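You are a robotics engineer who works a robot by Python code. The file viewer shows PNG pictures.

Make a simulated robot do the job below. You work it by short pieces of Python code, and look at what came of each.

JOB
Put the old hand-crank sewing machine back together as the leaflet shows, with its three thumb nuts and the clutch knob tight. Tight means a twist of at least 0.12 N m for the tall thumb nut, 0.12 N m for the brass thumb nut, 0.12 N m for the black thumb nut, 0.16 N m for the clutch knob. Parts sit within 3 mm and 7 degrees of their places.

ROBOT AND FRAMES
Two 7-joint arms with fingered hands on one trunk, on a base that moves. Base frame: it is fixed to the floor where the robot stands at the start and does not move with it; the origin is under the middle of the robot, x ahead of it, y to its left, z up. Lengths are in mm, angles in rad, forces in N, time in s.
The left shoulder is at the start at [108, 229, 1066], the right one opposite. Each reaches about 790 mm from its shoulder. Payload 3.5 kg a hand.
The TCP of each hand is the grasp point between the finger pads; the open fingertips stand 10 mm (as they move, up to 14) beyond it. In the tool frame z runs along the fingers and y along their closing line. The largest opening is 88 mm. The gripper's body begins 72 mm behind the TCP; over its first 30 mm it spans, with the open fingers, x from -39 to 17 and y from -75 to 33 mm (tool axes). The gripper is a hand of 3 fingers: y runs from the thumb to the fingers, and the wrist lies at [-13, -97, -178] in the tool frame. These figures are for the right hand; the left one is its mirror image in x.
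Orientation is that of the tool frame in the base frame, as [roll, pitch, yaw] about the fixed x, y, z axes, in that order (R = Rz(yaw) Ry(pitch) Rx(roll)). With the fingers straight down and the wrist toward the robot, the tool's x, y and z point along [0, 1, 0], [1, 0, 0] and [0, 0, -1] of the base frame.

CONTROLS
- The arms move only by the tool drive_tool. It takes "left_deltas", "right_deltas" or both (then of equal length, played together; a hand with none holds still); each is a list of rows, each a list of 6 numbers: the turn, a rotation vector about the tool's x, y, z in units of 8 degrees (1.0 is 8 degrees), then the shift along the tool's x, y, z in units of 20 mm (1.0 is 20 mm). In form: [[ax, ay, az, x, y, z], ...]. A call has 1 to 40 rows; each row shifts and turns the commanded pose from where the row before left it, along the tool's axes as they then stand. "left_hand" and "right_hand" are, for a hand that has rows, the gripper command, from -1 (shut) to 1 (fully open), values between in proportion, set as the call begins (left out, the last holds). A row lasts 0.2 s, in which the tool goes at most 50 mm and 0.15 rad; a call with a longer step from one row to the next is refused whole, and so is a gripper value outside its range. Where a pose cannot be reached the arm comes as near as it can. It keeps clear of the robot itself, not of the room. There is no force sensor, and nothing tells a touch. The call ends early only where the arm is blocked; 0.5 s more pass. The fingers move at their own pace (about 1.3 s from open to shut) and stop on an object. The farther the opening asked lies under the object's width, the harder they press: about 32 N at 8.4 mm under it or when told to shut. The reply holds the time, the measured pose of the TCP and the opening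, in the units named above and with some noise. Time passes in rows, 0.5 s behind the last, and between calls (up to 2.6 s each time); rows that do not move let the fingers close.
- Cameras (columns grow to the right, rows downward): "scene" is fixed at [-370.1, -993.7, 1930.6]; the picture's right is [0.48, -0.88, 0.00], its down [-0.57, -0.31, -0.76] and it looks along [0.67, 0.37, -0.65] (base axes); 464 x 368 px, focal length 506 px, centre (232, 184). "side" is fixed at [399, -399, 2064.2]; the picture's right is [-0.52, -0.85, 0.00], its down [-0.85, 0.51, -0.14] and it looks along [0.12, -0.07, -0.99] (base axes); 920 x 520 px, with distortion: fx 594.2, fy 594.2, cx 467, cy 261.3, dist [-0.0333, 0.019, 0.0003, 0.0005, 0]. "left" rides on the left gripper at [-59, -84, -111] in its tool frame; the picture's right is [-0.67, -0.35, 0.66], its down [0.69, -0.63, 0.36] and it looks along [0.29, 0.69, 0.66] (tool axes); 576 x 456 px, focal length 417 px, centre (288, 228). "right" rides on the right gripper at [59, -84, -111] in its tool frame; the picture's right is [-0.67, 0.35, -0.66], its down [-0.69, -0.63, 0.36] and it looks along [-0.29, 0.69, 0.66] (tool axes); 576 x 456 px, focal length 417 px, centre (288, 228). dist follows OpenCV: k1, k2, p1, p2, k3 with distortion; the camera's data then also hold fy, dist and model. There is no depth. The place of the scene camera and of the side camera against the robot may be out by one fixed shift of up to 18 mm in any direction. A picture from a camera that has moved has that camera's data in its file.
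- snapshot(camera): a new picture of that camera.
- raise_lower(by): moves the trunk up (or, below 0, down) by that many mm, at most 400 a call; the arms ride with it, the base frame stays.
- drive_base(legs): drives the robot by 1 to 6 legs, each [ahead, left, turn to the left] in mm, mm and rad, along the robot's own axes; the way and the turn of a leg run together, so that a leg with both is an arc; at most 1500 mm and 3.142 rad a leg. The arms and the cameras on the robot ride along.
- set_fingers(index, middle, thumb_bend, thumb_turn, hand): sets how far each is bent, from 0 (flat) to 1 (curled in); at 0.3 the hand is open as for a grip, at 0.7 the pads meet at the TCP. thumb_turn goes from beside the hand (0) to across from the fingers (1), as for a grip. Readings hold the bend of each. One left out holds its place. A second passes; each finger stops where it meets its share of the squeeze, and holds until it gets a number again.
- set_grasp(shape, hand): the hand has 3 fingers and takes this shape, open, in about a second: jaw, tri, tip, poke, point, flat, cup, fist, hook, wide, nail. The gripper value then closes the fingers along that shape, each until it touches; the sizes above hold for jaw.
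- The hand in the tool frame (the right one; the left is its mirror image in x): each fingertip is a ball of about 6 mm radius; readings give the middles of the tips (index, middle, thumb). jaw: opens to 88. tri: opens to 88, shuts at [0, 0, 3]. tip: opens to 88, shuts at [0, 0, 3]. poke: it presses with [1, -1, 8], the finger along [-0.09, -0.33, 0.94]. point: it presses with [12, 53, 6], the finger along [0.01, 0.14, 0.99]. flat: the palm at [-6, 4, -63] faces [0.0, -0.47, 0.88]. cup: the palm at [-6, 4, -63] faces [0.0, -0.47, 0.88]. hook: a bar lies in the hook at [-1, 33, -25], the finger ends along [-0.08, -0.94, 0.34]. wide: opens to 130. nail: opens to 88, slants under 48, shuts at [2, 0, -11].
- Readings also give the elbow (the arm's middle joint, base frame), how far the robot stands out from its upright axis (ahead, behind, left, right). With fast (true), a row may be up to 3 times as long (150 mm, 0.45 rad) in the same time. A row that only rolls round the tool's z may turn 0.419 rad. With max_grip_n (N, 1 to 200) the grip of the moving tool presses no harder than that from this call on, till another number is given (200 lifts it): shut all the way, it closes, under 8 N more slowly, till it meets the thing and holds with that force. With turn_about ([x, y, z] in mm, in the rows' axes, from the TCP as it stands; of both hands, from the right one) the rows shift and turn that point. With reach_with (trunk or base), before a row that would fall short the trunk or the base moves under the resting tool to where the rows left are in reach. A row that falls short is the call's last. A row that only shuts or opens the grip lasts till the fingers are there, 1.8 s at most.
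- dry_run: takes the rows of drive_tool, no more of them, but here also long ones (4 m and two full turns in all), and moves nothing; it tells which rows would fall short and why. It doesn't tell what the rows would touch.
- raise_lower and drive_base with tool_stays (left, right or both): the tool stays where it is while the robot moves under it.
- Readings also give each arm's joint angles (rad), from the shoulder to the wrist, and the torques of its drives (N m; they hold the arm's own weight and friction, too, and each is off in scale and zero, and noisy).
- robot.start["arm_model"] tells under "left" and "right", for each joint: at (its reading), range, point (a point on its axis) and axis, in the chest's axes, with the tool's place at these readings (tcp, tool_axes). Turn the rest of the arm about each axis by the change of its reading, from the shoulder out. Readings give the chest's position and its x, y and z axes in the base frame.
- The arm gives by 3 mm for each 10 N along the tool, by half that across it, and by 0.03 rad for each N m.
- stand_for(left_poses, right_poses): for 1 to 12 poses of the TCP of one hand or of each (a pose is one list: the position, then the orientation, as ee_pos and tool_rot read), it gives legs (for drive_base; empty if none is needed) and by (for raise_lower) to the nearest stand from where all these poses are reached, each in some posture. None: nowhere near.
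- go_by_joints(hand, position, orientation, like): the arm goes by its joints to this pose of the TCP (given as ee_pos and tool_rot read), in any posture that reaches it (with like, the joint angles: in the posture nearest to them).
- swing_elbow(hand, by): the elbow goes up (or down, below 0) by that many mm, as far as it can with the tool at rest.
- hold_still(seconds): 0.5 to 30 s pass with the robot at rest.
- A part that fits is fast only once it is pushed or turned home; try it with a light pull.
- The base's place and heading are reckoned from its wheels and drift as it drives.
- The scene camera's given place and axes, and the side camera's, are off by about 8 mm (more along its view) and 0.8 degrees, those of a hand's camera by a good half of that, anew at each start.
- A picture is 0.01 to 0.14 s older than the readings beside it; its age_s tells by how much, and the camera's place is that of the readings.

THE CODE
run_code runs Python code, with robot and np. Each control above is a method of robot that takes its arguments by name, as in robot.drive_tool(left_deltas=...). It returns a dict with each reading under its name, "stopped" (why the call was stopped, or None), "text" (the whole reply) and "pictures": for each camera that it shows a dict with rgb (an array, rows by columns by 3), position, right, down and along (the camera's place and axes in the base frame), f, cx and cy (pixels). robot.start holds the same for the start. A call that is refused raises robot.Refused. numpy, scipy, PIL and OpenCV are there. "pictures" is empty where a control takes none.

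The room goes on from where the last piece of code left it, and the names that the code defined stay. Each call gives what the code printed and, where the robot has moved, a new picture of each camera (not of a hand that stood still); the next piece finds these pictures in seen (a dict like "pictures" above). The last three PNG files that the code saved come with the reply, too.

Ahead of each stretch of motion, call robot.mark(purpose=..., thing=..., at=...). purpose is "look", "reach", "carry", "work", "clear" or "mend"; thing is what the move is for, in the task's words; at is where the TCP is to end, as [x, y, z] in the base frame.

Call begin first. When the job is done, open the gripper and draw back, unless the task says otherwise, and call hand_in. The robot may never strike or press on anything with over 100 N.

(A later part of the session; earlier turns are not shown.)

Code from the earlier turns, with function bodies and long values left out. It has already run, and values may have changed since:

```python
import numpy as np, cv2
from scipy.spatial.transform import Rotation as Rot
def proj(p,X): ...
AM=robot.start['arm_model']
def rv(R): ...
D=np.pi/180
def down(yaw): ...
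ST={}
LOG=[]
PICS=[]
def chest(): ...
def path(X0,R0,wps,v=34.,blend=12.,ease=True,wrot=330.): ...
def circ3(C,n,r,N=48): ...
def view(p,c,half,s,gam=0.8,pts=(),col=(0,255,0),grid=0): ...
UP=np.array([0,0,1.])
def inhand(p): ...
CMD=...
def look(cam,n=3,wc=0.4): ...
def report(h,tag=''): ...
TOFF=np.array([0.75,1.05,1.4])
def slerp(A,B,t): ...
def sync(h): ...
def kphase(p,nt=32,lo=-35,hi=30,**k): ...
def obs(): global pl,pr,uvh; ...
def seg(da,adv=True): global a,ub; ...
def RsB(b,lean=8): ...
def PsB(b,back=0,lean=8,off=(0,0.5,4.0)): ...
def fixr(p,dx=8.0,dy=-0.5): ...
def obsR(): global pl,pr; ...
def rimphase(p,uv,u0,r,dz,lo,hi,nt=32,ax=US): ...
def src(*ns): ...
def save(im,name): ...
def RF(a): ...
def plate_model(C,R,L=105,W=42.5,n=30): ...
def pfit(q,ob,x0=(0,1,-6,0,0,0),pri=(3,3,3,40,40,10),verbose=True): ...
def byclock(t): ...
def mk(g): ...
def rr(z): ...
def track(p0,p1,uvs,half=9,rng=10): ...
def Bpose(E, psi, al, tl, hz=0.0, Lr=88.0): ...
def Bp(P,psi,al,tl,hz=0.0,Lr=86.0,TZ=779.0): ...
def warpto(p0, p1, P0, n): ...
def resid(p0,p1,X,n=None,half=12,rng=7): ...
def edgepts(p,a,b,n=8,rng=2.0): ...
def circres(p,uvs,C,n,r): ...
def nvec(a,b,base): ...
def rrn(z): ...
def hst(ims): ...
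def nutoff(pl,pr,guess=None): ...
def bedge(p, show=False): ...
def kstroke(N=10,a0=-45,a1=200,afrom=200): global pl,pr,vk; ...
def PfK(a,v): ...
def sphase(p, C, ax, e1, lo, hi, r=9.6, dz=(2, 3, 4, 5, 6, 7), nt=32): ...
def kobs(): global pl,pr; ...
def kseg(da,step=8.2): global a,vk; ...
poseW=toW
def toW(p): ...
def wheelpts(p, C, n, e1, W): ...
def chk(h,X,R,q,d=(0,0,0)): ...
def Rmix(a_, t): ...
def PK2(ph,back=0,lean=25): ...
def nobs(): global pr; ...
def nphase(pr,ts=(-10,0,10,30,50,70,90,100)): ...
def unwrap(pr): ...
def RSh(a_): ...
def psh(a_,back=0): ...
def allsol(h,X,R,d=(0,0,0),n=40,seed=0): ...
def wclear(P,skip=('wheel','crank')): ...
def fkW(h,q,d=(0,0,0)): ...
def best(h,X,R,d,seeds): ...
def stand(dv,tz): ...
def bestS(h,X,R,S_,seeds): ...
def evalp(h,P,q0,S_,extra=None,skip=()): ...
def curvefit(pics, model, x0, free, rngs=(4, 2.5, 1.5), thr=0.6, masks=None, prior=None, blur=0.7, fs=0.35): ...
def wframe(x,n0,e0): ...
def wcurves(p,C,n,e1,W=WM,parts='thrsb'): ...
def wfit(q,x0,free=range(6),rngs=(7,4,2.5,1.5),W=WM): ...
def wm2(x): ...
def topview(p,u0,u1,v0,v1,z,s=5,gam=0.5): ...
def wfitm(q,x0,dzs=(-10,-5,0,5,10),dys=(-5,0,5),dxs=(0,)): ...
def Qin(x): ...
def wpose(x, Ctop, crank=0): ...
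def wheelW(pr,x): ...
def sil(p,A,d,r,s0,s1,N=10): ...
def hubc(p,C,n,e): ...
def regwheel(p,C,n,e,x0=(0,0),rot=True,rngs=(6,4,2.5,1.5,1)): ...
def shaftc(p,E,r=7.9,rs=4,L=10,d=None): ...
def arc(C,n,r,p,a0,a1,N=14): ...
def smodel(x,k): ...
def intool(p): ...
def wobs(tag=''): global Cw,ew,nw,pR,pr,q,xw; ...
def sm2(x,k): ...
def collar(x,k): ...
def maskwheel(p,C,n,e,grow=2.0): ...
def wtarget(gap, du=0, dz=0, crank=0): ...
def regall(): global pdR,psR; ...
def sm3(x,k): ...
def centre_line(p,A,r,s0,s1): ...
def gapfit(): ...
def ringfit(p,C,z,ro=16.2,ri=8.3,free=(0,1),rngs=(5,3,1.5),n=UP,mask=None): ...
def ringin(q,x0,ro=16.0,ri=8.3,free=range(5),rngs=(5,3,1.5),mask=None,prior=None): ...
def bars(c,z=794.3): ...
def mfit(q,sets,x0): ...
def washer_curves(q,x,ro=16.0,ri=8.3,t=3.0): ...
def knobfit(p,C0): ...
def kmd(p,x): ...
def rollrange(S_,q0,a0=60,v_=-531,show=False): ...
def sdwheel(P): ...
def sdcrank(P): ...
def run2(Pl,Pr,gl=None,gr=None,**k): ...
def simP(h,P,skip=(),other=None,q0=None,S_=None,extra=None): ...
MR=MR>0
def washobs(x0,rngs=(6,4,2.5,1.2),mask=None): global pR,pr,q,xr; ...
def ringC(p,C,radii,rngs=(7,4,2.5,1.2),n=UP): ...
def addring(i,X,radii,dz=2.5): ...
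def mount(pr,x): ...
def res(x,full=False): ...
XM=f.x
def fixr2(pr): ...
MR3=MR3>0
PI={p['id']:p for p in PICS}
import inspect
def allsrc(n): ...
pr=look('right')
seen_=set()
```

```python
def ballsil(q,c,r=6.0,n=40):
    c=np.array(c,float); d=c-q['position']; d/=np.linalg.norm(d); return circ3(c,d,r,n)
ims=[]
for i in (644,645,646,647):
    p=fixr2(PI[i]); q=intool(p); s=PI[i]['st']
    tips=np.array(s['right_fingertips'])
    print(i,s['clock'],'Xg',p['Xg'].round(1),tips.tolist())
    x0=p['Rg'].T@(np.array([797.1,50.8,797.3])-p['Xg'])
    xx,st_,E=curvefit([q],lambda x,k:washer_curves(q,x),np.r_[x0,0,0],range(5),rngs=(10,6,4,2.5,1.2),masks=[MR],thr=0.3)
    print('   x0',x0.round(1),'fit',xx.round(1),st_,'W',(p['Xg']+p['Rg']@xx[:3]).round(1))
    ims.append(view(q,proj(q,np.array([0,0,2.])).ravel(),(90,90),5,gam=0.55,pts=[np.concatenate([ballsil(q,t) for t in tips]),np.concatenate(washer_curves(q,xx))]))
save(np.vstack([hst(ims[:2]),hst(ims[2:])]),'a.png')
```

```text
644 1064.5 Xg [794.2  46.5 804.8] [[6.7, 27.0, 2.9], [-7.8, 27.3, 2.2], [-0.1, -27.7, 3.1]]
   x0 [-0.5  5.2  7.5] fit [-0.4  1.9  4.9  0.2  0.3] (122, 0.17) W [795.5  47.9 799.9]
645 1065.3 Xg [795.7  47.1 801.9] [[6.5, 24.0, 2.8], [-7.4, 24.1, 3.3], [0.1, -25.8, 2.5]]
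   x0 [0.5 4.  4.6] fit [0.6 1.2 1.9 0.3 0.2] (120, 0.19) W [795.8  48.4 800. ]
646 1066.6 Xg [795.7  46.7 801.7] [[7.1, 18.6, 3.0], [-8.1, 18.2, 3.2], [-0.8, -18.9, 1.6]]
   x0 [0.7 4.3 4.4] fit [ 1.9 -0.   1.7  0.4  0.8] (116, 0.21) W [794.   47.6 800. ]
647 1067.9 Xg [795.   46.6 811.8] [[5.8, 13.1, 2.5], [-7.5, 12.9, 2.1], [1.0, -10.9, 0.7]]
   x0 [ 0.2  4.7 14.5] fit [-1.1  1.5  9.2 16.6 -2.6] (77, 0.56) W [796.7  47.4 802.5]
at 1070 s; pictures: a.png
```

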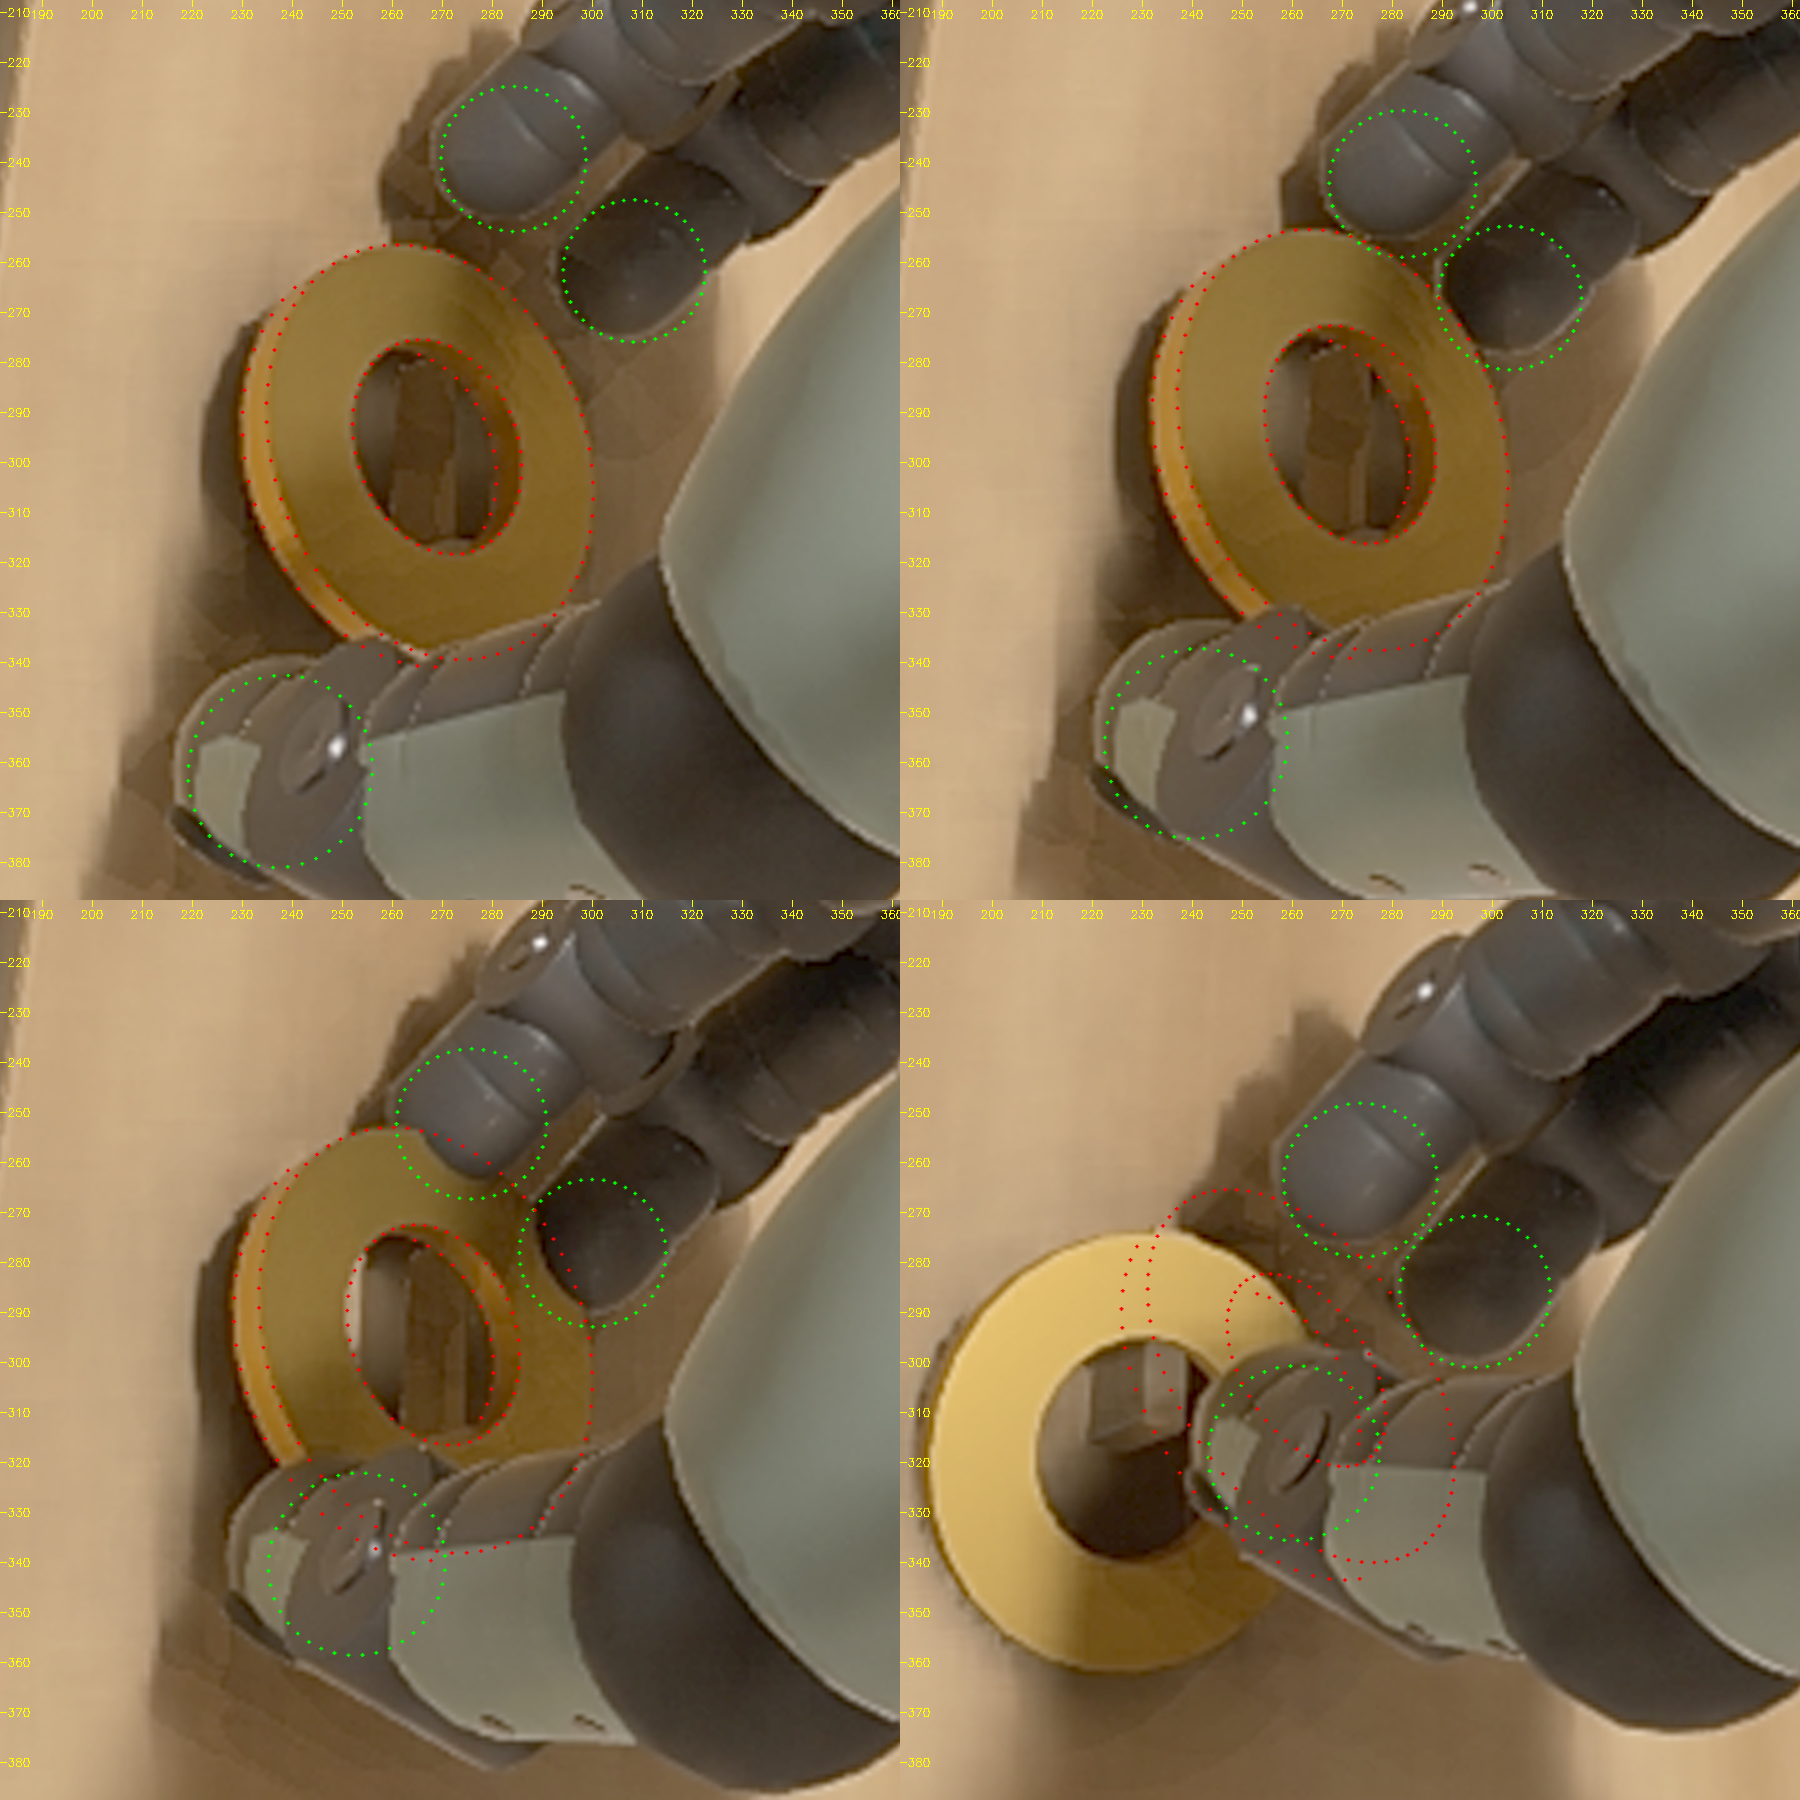

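```python
for s in LOG:
    if 595<s['clock']<625 or 655<s['clock']<680:
        X,R=poseW(s,'left'); t=np.array(s['left_fingertips'])
        print(s['clock'],s['left_shape'],X.round(1),R[:,2].round(2),s['left_width'],'span',round((t[0,1]+t[1,1])/2-t[2,1],1),t[:,2])
print([ (i,PI[i]['cam'],PI[i]['st']['clock']) for i in range(len(PI)) if 595<PI[i]['st']['clock']<680 and PI[i]['cam']=='left'])
for s in LOG:
    if s['clock']>900 and s['clock']<1045:
        X,R=poseW(s,'left'); t=np.array(s['left_fingertips'])
        if X[2]<830: print(s['clock'],s['left_shape'],X.round(1),s['left_width'],t.tolist())
```

```text
599.4 tri [985.5  84.3 824.3] [-0. -0. -1.] 31.9 span 45.4 [4.3 2.9 3.4]
601.1 tri [987.7  80.2 804.2] [ 0.   -0.01 -1.  ] 26.7 span 38.6 [2.9 3.4 1.7]
602.0 tri [988.3  81.6 802.5] [ 0. -0. -1.] 23.9 span 38.2 [2.9 3.4 3.3]
603.1 tri [988.6  81.7 802.2] [ 0. -0. -1.] 9.4 span 24.4 [3.9 2.4 2.5]
604.7 tri [986.6  79.2 831.5] [ 0. -0. -1.] 6.7 span 21.4 [3.1 4.3 2.8]
606.7 tri [986.4  79.2 831.3] [ 0. -0. -1.] 6.3 span 21.0 [4.2 2.5 2.8]
608.4 tri [976.6  73.4 802.6] [ 0. -0. -1.] 6.3 span 21.0 [4.2 2.5 2.8]
609.7 tri [976.8  73.3 802.7] [ 0. -0. -1.] 22.5 span 37.4 [4.1 3.2 2.6]
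610.5 tri [980.2  73.6 798.6] [ 0. -0. -1.] 22.5 span 37.4 [4.1 3.2 2.6]
611.6 tri [980.2  73.5 798.6] [ 0. -0. -1.] 6.0 span 18.1 [3.2 4.7 1.8]
612.9 tri [980.1  73.5 798.7] [ 0. -0. -1.] 21.7 span 33.6 [2.  3.9 2.4]
613.7 tri [982.8  72.4 798.8] [ 0. -0. -1.] 21.9 span 33.6 [2.  3.9 2.4]
614.8 tri [982.8  72.8 798.7] [ 0. -0. -1.] 11.1 span 20.6 [2.8 3.3 2.1]
616.3 tri [985.6  68.3 834. ] [ 0. -0. -1.] 10.9 span 20.4 [2.6 2.3 2.1]
622.9 tri [ 871.8 -267.9 1027.8] [ 1.   -0.01 -0.  ] 9.5 span 22.0 [3.5 2.3 2.1]
624.4 tri [ 879.4 -267.9 1027.6] [ 1.   -0.01 -0.  ] 9.5 span 22.0 [3.5 2.3 2.1]
655.3 tri [ 878.8 -263.4 1024.5] [ 1.   -0.03 -0.02] 12.6 span 25.0 [3.2 3.4 2.8]
657.8 tri [ 881.8 -263.7 1028.2] [ 1.   -0.02 -0.03] 12.3 span 23.8 [3.2 4.2 3.2]
659.0 tri [ 881.1 -263.6 1029.8] [ 1.   -0.02 -0.03] 13.0 span 25.4 [2.5 4.2 2.6]
660.3 tri [ 880.3 -264.1 1028.9] [ 1.   -0.02 -0.03] 29.3 span 42.6 [3.3 4.3 2.9]
664.2 tri [ 881.3 -268.7 1024. ] [ 1. -0. -0.] 30.1 span 42.3 [3.3 4.3 3. ]
665.3 tri [ 881.6 -268.6 1024.2] [ 1. -0. -0.] 16.0 span 29.4 [3.7 4.  1.9]
670.7 tri [ 883.5 -266.2 1025.8] [ 1.   -0.01 -0.  ] 15.2 span 27.1 [2.9 3.5 1.1]
672.0 tri [ 882.7 -265.9 1026.6] [ 1.   -0.01 -0.  ] 31.1 span 42.7 [3.1 3.4 2.6]
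675.7 tri [ 882.6 -268.7 1024. ] [ 1. -0.  0.] 31.3 span 42.7 [3.1 3.4 2.6]
677.0 tri [ 882.8 -268.1 1024.1] [1. 0. 0.] 15.5 span 28.2 [3.  3.1 2. ]
[(353, 'left', 599.4), (355, 'left', 601.1), (356, 'left', 602.0), (357, 'left', 603.1), (358, 'left', 604.7), (359, 'left', 606.7), (360, 'left', 609.7), (361, 'left', 610.5), (362, 'left', 611.6), (363, 'left', 612.9), (364, 'left', 613.7), (365, 'left', 614.8), (366, 'left', 616.3), (367, 'left', 622.9), (369, 'left', 624.4), (371, 'left', 626.3), (373, 'left', 627.5), (376, 'left', 636.3), (378, 'left', 637.6), (379, 'left', 641.0), (380, 'left', 648.2), (382, 'left', 649.5), (384, 'left', 652.2), (386, 'left', 653.5), (388, 'left', 655.3), (390, 'left', 657.8), (392, 'left', 659.0), (394, 'left', 664.2), (396, 'left', 675.7)]
1038.6 nail [839.7 251.6 789.8] 36.1 [[-0.9, 23.8, -10.0], [7.8, -3.2, -39.3], [-1.0, -24.4, -11.4]]
1039.4 nail [837.7 250.7 784.3] 36.1 [[-0.9, 23.8, -10.0], [7.8, -3.2, -39.3], [-1.0, -24.4, -11.4]]
1040.7 nail [838.9 251.8 785.3] 25.8 [[-2.0, 18.3, -11.3], [6.8, -3.0, -44.1], [-1.0, -20.7, -11.3]]
1043.4 nail [796.3  50.  794.7] 14.3 [[-2.4, 11.1, -9.1], [7.0, -3.3, -40.3], [-2.0, -13.6, -12.1]]
1044.3 nail [793.7  35.2 790.6] 0.0 [[-3.4, 2.6, -10.0], [7.0, -3.3, -40.3], [-1.8, -5.4, -10.9]]
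at 1070 s; pictures: none, as the robot has not moved
```

```python
for s in LOG:
    if 275<s['clock']<400 or 520<s['clock']<595:
        X,R=poseW(s,'left'); t=np.array(s['left_fingertips'])
        if 'tri' in s['left_shape']: print(s['clock'],s['left_shape'],X.round(1),R[:,2].round(2),s['left_width'],'span',round((t[0,1]+t[1,1])/2-t[2,1],1),t[:,2])
for s in LOG:
    if 1030<s['clock']<1060:
        X,R=poseW(s,'left'); t=np.array(s['left_fingertips'])
        print(s['clock'],s['left_shape'],X.round(1),s['left_width'],t.tolist())
print([ (i,PI[i]['cam'],PI[i]['st']['clock']) for i in range(len(PI)) if PI[i]['st']['clock']>1030])
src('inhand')
```

```text
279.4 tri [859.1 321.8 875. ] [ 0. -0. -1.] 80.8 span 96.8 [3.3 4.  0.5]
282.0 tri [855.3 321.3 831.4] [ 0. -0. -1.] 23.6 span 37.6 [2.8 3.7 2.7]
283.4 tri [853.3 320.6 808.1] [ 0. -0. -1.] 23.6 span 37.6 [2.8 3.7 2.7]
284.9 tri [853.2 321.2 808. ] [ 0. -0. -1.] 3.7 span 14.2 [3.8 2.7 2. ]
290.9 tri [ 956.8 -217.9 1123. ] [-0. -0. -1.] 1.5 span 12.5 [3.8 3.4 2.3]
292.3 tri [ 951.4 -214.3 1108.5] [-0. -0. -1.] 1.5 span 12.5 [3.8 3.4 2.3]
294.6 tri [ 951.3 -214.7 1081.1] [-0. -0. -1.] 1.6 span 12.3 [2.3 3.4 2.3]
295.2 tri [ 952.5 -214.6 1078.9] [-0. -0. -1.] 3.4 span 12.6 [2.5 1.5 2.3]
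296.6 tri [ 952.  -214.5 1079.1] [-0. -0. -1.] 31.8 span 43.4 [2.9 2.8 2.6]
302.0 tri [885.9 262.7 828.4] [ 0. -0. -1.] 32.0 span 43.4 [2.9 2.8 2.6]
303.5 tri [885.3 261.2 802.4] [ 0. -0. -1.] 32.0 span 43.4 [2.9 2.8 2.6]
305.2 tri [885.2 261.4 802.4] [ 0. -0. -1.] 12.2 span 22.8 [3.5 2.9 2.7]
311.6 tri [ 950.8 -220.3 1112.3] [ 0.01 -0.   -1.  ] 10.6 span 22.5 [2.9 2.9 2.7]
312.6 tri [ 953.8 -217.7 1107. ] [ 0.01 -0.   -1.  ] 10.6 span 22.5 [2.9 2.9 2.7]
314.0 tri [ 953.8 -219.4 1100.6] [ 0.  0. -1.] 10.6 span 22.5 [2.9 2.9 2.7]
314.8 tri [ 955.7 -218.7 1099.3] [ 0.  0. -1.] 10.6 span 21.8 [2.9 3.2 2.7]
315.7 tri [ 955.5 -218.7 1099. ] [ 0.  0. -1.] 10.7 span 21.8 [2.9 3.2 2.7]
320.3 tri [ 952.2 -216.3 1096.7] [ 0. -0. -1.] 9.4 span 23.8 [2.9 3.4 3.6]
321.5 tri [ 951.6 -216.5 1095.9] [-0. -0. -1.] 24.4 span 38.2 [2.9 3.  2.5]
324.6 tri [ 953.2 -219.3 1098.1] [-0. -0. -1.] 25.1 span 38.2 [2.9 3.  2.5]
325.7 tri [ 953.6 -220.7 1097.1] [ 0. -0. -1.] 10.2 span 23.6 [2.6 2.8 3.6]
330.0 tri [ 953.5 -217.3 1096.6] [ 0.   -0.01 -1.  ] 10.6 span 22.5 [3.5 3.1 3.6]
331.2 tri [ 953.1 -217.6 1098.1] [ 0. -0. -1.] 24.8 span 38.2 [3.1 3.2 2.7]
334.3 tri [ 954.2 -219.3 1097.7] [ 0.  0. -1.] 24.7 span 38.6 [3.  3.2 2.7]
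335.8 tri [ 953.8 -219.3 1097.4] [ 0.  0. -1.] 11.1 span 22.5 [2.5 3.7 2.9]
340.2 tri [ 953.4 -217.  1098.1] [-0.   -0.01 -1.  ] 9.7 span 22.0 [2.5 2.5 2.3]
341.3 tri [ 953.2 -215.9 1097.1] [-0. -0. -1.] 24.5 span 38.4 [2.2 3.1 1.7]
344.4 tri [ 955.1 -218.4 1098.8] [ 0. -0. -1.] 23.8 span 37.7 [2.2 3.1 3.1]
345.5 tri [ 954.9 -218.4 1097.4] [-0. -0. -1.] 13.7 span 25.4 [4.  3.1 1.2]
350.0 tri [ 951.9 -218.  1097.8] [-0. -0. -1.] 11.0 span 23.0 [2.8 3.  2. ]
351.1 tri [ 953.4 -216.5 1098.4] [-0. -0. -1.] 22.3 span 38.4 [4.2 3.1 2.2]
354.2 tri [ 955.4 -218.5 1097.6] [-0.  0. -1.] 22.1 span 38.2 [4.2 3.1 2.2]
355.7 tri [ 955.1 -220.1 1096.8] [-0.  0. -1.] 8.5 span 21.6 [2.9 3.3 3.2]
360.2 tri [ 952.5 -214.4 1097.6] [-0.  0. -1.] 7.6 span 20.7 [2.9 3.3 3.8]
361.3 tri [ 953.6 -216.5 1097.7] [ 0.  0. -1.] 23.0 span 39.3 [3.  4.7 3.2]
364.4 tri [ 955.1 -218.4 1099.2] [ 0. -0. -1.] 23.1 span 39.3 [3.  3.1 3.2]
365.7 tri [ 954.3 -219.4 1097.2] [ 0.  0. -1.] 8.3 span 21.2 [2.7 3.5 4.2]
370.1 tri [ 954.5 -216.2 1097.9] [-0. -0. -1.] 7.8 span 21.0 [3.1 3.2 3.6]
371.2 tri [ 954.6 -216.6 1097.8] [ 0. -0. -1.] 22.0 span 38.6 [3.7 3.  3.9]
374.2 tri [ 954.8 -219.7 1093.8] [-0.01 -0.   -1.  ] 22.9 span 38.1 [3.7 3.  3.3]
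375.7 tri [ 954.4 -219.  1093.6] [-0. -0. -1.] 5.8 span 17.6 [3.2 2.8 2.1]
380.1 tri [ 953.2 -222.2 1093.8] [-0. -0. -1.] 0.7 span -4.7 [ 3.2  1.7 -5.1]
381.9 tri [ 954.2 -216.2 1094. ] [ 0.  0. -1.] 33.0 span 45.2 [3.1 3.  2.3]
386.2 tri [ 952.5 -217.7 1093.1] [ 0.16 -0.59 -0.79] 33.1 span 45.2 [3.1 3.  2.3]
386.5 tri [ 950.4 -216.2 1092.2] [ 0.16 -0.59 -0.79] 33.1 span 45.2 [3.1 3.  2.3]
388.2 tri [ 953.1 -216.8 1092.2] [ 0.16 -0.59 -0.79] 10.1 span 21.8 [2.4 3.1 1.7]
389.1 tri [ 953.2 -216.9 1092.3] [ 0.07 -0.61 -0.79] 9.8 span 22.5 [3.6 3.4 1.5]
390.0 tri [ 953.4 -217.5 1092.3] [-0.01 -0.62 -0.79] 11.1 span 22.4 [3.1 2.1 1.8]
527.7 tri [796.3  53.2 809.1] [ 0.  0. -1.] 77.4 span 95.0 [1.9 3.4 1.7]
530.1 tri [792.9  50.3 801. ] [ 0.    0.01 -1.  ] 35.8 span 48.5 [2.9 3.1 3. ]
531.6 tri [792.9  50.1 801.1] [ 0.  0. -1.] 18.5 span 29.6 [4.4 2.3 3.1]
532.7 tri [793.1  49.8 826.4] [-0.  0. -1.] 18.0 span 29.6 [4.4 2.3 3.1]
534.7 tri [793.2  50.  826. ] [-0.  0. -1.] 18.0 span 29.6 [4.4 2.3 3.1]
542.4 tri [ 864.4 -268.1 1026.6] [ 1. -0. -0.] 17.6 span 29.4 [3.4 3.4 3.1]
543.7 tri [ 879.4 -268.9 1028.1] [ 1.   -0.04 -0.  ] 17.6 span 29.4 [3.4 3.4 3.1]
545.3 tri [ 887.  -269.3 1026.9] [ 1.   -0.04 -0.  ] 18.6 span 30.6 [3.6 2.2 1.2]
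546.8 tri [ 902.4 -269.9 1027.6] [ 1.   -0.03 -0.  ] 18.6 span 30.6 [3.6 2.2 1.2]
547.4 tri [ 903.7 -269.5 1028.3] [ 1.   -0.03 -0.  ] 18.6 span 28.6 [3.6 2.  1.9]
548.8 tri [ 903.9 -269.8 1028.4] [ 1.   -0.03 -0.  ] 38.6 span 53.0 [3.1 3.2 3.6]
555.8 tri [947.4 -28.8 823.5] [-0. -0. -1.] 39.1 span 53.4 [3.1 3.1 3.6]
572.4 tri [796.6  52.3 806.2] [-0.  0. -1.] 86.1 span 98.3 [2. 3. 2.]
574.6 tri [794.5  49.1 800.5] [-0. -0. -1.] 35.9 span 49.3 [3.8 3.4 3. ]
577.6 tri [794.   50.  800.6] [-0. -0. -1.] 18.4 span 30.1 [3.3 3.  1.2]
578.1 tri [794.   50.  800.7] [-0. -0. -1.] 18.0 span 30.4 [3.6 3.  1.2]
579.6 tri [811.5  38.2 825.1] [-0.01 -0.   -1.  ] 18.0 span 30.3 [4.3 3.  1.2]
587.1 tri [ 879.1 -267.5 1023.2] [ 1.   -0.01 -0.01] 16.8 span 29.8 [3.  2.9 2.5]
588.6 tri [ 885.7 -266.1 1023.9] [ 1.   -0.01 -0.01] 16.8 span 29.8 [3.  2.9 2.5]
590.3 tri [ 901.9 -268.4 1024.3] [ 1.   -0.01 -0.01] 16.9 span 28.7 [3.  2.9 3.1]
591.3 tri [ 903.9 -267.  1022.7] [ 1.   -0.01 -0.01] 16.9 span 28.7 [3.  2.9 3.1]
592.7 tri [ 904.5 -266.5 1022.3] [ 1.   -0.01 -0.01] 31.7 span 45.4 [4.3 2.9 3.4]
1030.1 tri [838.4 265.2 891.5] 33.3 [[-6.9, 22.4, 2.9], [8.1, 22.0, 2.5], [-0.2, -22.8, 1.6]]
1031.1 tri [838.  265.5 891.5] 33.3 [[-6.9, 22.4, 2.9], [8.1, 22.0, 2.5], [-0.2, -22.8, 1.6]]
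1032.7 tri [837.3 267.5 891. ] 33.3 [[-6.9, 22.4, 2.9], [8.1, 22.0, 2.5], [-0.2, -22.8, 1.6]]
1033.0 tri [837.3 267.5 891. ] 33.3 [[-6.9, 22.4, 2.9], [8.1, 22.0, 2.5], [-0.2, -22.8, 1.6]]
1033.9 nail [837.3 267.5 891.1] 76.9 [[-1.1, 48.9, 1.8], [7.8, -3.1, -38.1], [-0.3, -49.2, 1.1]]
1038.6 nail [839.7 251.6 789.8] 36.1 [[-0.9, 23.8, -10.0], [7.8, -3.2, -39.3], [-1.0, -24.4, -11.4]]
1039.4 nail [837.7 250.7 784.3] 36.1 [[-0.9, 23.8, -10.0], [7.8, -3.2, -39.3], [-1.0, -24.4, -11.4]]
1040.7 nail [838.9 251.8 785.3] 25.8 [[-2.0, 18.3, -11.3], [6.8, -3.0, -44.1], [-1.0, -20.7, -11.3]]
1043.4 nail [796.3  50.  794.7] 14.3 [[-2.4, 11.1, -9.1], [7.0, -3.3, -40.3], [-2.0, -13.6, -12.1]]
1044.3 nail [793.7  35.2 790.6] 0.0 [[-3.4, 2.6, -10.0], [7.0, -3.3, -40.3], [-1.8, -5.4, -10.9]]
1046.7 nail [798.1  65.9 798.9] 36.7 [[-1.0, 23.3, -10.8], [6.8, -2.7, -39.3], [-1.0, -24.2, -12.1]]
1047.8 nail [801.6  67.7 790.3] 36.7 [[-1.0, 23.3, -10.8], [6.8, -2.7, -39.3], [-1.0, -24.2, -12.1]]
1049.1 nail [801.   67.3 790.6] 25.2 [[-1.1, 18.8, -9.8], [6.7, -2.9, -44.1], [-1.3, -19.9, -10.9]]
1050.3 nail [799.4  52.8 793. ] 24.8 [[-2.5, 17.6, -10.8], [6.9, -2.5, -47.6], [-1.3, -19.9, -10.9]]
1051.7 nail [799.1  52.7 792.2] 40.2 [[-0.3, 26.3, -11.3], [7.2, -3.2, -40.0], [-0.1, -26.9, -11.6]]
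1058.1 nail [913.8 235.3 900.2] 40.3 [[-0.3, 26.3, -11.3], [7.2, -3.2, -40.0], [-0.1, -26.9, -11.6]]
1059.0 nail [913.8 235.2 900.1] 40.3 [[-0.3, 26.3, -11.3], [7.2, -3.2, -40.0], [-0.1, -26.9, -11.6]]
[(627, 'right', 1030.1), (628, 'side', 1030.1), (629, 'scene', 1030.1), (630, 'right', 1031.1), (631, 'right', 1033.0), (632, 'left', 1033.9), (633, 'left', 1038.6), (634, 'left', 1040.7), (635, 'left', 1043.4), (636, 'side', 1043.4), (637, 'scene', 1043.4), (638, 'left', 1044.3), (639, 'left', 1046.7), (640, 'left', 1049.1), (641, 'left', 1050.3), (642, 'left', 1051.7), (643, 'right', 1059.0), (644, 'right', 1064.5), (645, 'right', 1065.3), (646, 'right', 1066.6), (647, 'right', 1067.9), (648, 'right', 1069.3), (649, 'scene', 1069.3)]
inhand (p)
at 1070 s; pictures: none, as the robot has not moved
```

```python
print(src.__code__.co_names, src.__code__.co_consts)
import linecache
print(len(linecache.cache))
hits=[]
for k,v_ in list(linecache.cache.items()):
    try: L=v_[2]
    except: continue
    if 'site-packages' in k or 'lib/python' in k: continue
    for l in L:
        if 'disc' in l.lower(): hits.append(l.strip()[:220])
print(len(hits)); print('\n'.join(hits[-40:]))
ids=[i for i in range(len(PI)) if PI[i]['cam']=='left' and 528<PI[i]['st']['clock']<580]
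print([(i,PI[i]['st']['clock']) for i in ids])
```

```text
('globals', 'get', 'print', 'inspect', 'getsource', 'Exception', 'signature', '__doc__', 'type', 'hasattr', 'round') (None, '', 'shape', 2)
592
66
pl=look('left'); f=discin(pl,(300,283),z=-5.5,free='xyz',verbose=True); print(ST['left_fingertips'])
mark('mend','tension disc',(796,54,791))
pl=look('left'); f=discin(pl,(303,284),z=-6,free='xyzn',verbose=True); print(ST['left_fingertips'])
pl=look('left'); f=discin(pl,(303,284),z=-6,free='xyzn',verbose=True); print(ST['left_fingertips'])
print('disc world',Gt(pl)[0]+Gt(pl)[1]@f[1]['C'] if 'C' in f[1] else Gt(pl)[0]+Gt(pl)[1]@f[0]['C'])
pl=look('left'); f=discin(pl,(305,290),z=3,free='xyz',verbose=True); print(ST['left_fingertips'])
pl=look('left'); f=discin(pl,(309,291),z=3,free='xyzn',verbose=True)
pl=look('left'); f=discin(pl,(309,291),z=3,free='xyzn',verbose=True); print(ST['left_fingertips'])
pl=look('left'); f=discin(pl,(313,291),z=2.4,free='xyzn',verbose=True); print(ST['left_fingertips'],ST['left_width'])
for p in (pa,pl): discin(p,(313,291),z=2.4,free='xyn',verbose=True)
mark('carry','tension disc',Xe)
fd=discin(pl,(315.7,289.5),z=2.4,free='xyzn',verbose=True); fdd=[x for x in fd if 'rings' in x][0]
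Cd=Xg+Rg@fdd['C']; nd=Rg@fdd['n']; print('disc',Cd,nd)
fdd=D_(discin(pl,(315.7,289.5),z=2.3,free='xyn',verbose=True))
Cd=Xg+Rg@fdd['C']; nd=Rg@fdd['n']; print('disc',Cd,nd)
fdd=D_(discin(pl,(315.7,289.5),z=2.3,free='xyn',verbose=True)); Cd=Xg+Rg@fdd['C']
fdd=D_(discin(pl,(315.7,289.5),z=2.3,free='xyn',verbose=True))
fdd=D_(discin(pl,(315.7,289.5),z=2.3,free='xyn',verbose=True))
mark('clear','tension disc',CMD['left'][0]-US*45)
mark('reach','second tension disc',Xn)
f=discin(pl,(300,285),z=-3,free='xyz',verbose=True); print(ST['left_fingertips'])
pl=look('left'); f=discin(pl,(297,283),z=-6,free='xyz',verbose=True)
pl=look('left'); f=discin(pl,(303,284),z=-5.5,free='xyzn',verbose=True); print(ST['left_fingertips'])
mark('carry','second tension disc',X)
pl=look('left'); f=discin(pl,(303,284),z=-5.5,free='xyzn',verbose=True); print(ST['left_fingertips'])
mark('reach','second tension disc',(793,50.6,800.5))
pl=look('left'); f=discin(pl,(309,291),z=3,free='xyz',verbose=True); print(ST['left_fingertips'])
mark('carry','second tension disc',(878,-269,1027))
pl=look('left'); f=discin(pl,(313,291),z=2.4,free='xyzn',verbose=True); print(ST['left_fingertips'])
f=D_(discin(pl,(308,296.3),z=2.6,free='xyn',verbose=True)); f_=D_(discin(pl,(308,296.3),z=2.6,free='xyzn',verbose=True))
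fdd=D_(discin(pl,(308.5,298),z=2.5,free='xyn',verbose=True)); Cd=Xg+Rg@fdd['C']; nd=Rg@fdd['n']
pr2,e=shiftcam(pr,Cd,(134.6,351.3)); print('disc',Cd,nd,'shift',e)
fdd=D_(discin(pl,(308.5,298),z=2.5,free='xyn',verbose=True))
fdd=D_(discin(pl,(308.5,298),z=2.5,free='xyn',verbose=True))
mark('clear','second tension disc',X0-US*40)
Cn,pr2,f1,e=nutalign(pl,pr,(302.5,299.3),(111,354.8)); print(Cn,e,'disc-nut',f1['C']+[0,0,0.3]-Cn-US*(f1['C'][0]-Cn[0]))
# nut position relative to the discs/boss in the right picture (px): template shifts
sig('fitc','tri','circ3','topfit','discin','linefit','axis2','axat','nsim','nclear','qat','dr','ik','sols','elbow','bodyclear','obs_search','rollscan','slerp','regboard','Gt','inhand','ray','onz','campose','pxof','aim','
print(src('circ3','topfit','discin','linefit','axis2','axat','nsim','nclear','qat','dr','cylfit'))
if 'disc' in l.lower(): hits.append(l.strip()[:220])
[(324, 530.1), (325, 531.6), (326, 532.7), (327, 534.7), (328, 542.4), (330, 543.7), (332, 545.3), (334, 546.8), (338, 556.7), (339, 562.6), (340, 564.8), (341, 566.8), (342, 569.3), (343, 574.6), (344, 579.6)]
at 1070 s; pictures: none, as the robot has not moved
```

```python
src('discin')
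ims=[]
for i in (325,327,344,633,634,640):
    p=PI[i]; s=p['st']; q=inhand(p) if True else None
    tips=np.array(s['left_fingertips'])+TOFF
    ims.append(view(q,proj(q,np.array([0,0,-2.])).ravel(),(75,75),4,gam=0.55,pts=[np.concatenate([ballsil(q,t) for t in tips])]))
save(np.vstack([hst(ims[:3]),hst(ims[3:])]),'a.png')
```

```text
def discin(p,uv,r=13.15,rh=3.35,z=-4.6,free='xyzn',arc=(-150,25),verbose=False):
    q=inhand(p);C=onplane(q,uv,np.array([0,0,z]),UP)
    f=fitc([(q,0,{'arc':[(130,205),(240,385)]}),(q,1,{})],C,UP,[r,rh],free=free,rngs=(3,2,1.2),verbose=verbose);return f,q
at 1070 s; pictures: a.png
```

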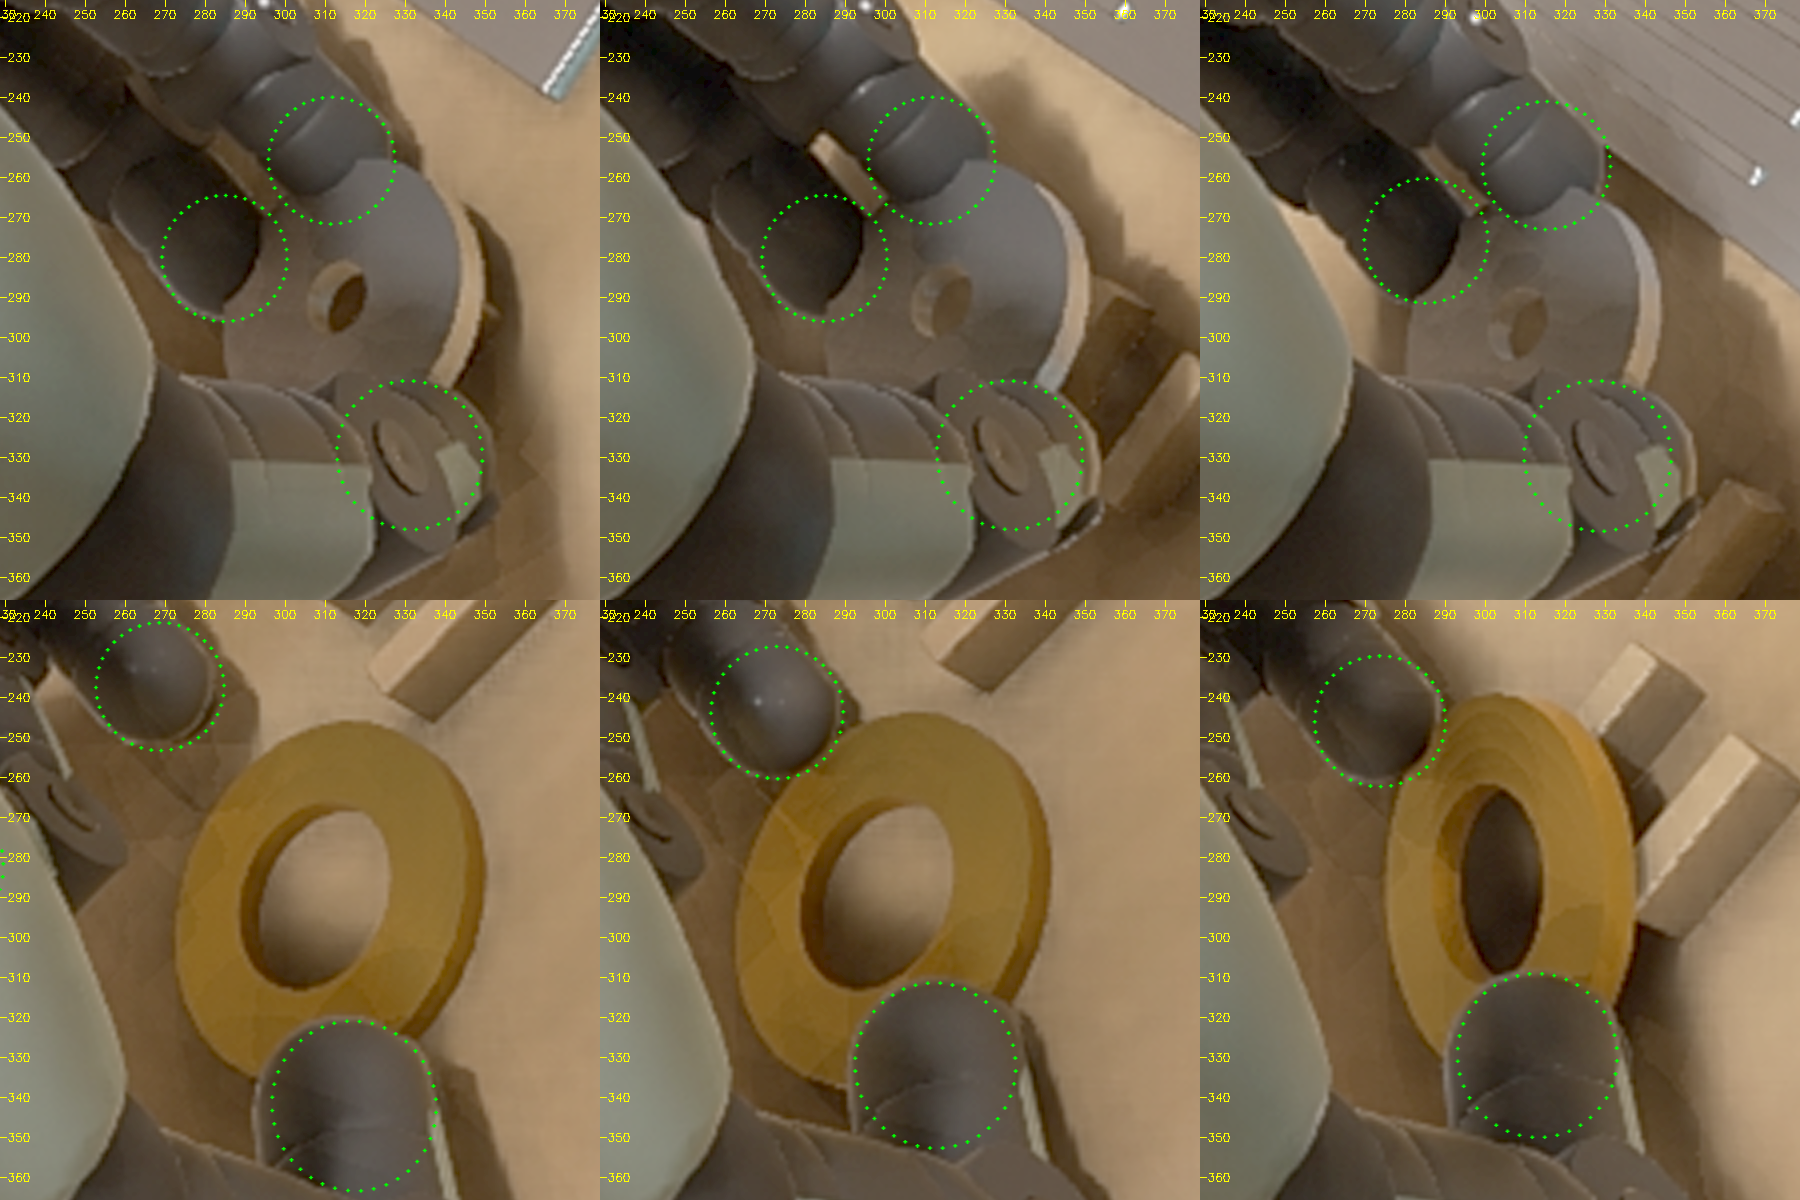

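```python
def boxl(c,du,dv,z0,z1):
    c4=[np.array([c[0]+a_*du/2,c[1]+b_*dv/2]) for a_,b_ in((-1,-1),(1,-1),(1,1),(-1,1))]
    E=[]
    for i in range(4):
        a_,b_=c4[i],c4[(i+1)%4]
        for z in(z0,z1): E.append(np.linspace(np.r_[a_,z],np.r_[b_,z],9))
        E.append(np.linspace(np.r_[a_,z0],np.r_[a_,z1],6))
    return E
ims=[]
for i in (638,639,640):
    p=PI[i]
    ims.append(view(p,proj(p,np.array([797.1,50.8,792.])).ravel(),(50,50),6,gam=0.55,pts=[np.concatenate(boxl((797.1-6.5,50.8),4,16,788.5,794.3)+boxl((797.1+6.5,50.8),4,16,788.5,794.3))]))
pr=look('right'); pR=fixr2(pr); q=intool(pR)
x0=np.r_[pR['Rg'].T@(np.array([786.1,40.3,796.3])-pR['Xg']),0,0]
nt=pR['Rg'].T@np.array([-0.16,-0.31,0.94]); x0[3]=np.degrees(np.arcsin(nt[1])); x0[4]=-np.degrees(np.arcsin(nt[0]))
xx,st_,E=curvefit([q],lambda x,k:washer_curves(q,x),x0,range(5),rngs=(4,2.5,1.2),masks=[MR3],thr=0.3)
n_=pR['Rg']@Rot.from_rotvec(np.array([xx[3],xx[4],0])*D).as_matrix()@np.array([0,0,-1.])
print(x0.round(1),xx.round(2),st_,'W',(pR['Xg']+pR['Rg']@xx[:3]).round(1),n_.round(3))
ims2=[view(q,proj(q,xx[:3]).ravel(),(50,50),6,gam=0.55,pts=[np.concatenate(washer_curves(q,xx))]),
      view(pR,proj(q,xx[:3]).ravel(),(50,50),6,gam=0.55,pts=[np.concatenate(boxl((797.1-6.5,50.8),4,16,788.5,794.3)+boxl((797.1+6.5,50.8),4,16,788.5,794.3))]),
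      view(pR,proj(pR,np.array([853.5,226.7,792])).ravel(),(25,25),12,gam=0.55,pts=[np.concatenate(boxl((853.5-6.5,226.7),4,16,788.5,794.3)+boxl((853.5+6.5,226.7),4,16,788.5,794.3))])]
save(np.vstack([hst(ims),hst(ims2)]),'a.png')
```

```text
[  5.   -9.7  15.4 -20.5   0.3] [  4.97  -9.66  15.4  -20.55   0.4 ] (115, 0.13) W [786.1  40.3 796.3] [-0.16 -0.31  0.94]
at 1070 s; pictures: a.png
```

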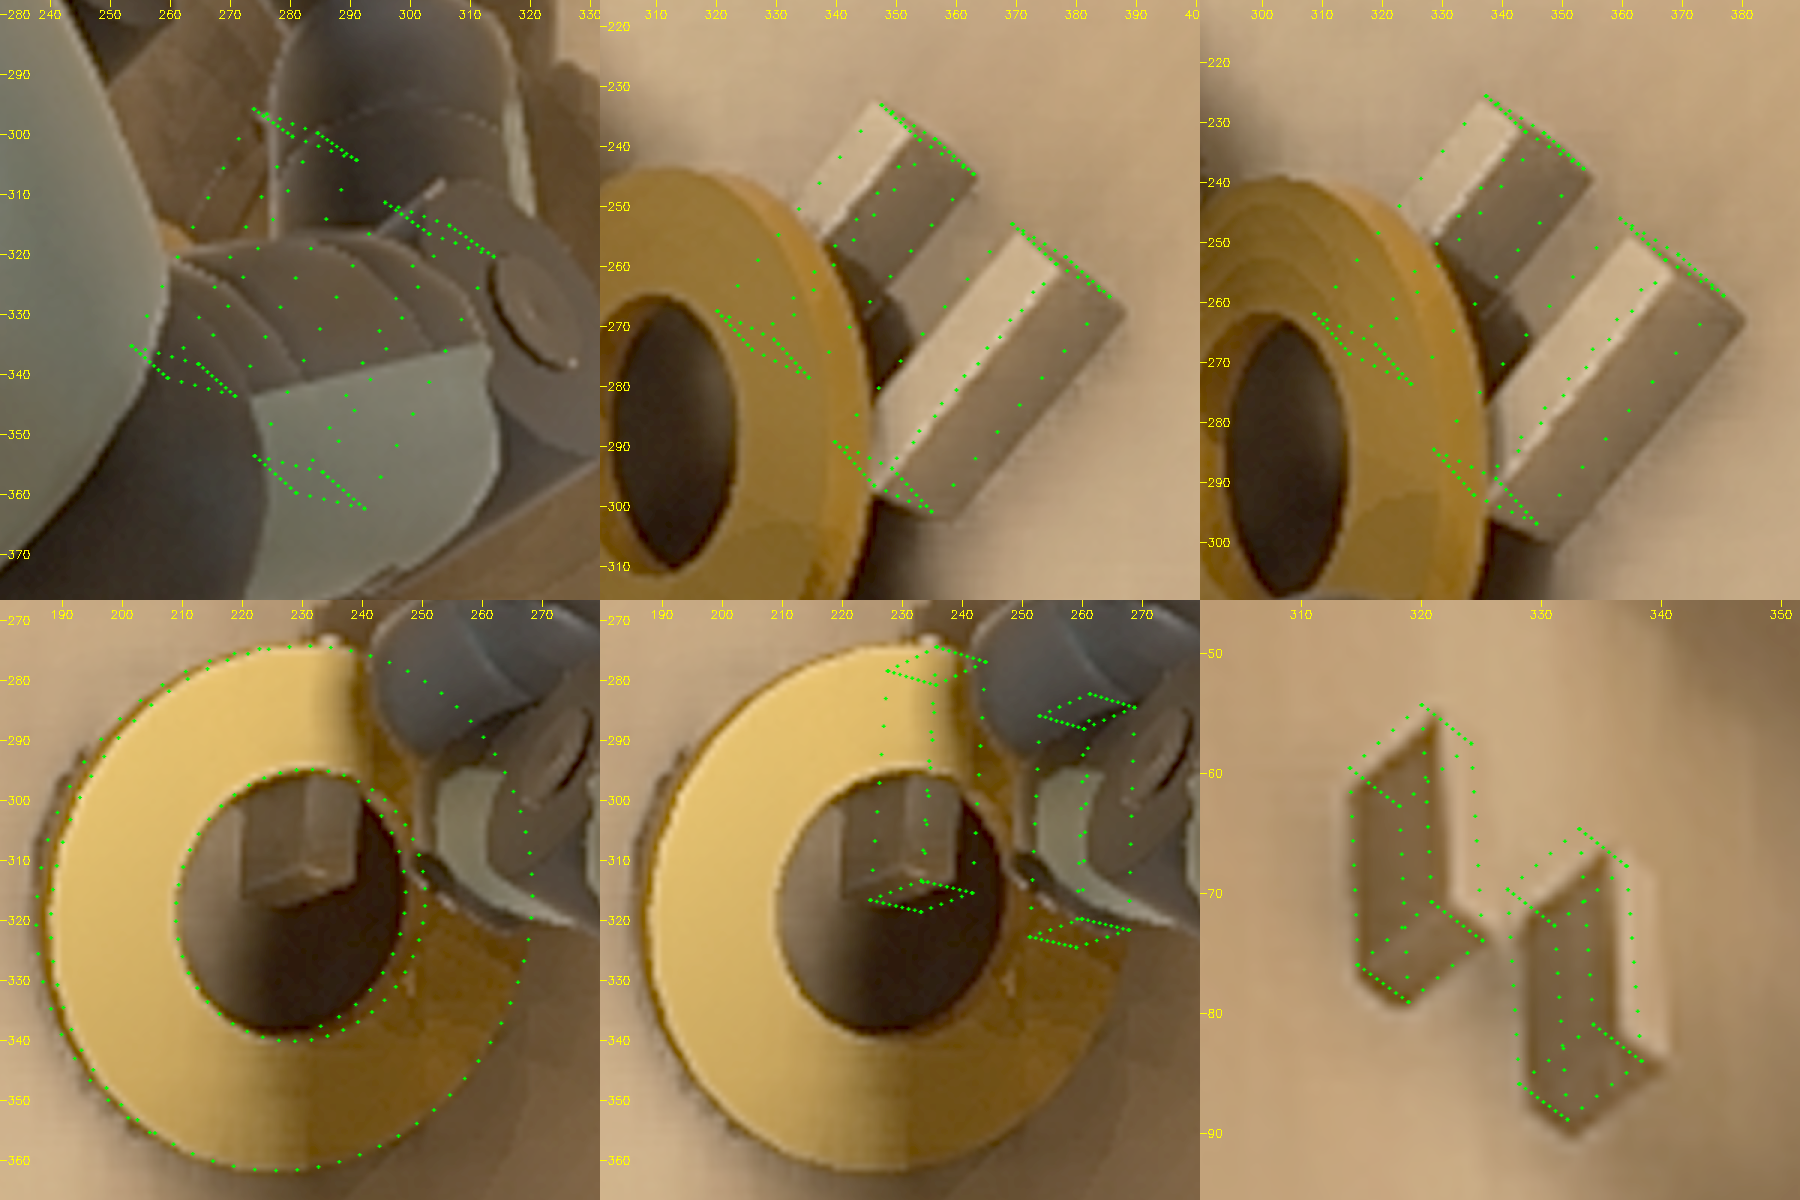

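```python
Cw=np.array([786.1,40.3,796.3]); nw=np.array([-0.16,-0.31,0.94]); nw/=np.linalg.norm(nw)
def tiltto(R,n,f=1.0):
    ax=np.cross(UP,n); an=np.arcsin(np.linalg.norm(ax)); return Rot.from_rotvec(ax/np.linalg.norm(ax)*an*f).as_matrix()@R
S_=chest(); print(S_[0], ST['right_joint angles'], np.array(AM['right']['range']).round(2).tolist())
X0,R0=CMD['right']
for yaw in(-40,-27,-15,-5,130,140,153):
    for f in(0,0.5,1):
        R=tiltto(down(yaw),nw,f); X=Cw+R[:,2]*8
        P=path(X0,R0,[(X0+[0,0,12],slerp(R0,R,0.2)),(X+[0,0,22],R),(X,R)],v=30)
        o=evalp('right',P,ST['right_joint angles'],S_)
        print(yaw,f,None if o is None else (round(o[1],2),round(o[2],2),o[0][-1].round(2)))
```

```text
[ 464.18 -202.47 1153.2 ] [1.447, -0.066, -1.51, 1.37, 1.047, -1.056, 1.155] [[-1.15, 2.97], [-0.4, 2.57], [-2.57, 2.57], [0.03, 2.51], [-2.86, 2.86], [-2.86, 2.86], [-3.0, 3.0]]
-40 0 None
-40 0.5 None
-40 1 None
-27 0 None
-27 0.5 None
-27 1 (0.03, 0.16, array([ 1.1 , -0.37, -1.42,  1.17,  0.83, -2.04,  2.97]))
-15 0 None
-15 0.5 (0.03, 0.19, array([ 1.38, -0.37, -1.57,  1.13,  1.13, -1.92,  2.83]))
-15 1 (0.06, 0.13, array([ 0.98, -0.34, -1.39,  1.23,  0.59, -1.95,  2.69]))
-5 0 None
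-5 0.5 (0.06, 0.13, array([ 1.15, -0.34, -1.43,  1.2 ,  0.81, -1.93,  2.53]))
-5 1 (0.12, 0.12, array([ 1.  , -0.28, -1.43,  1.31,  0.53, -1.85,  2.54]))
130 0 (0.15, 0.19, array([ 1.37, -0.26, -1.3 ,  0.73,  2.12, -1.27, -0.9 ]))
130 0.5 (0.29, 0.2, array([ 1.33, -0.12, -1.38,  0.99,  2.03, -1.01, -0.97]))
130 1 (0.34, 0.24, array([ 1.33, -0.02, -1.47,  1.15,  2.  , -0.74, -1.11]))
140 0 (0.03, 0.19, array([ 1.46, -0.37, -1.36,  0.47,  2.36, -1.41, -1.14]))
140 0.5 (0.21, 0.19, array([ 1.34, -0.19, -1.32,  0.84,  2.13, -1.19, -1.14]))
140 1 (0.33, 0.21, array([ 1.32, -0.07, -1.4 ,  1.05,  2.07, -0.93, -1.26]))
153 0 None
153 0.5 (0.09, 0.18, array([ 1.39, -0.31, -1.26,  0.61,  2.22, -1.42, -1.35]))
153 1 (0.25, 0.19, array([ 1.34, -0.15, -1.35,  0.91,  2.14, -1.16, -1.42]))
at 1070 s; pictures: none, as the robot has not moved
```

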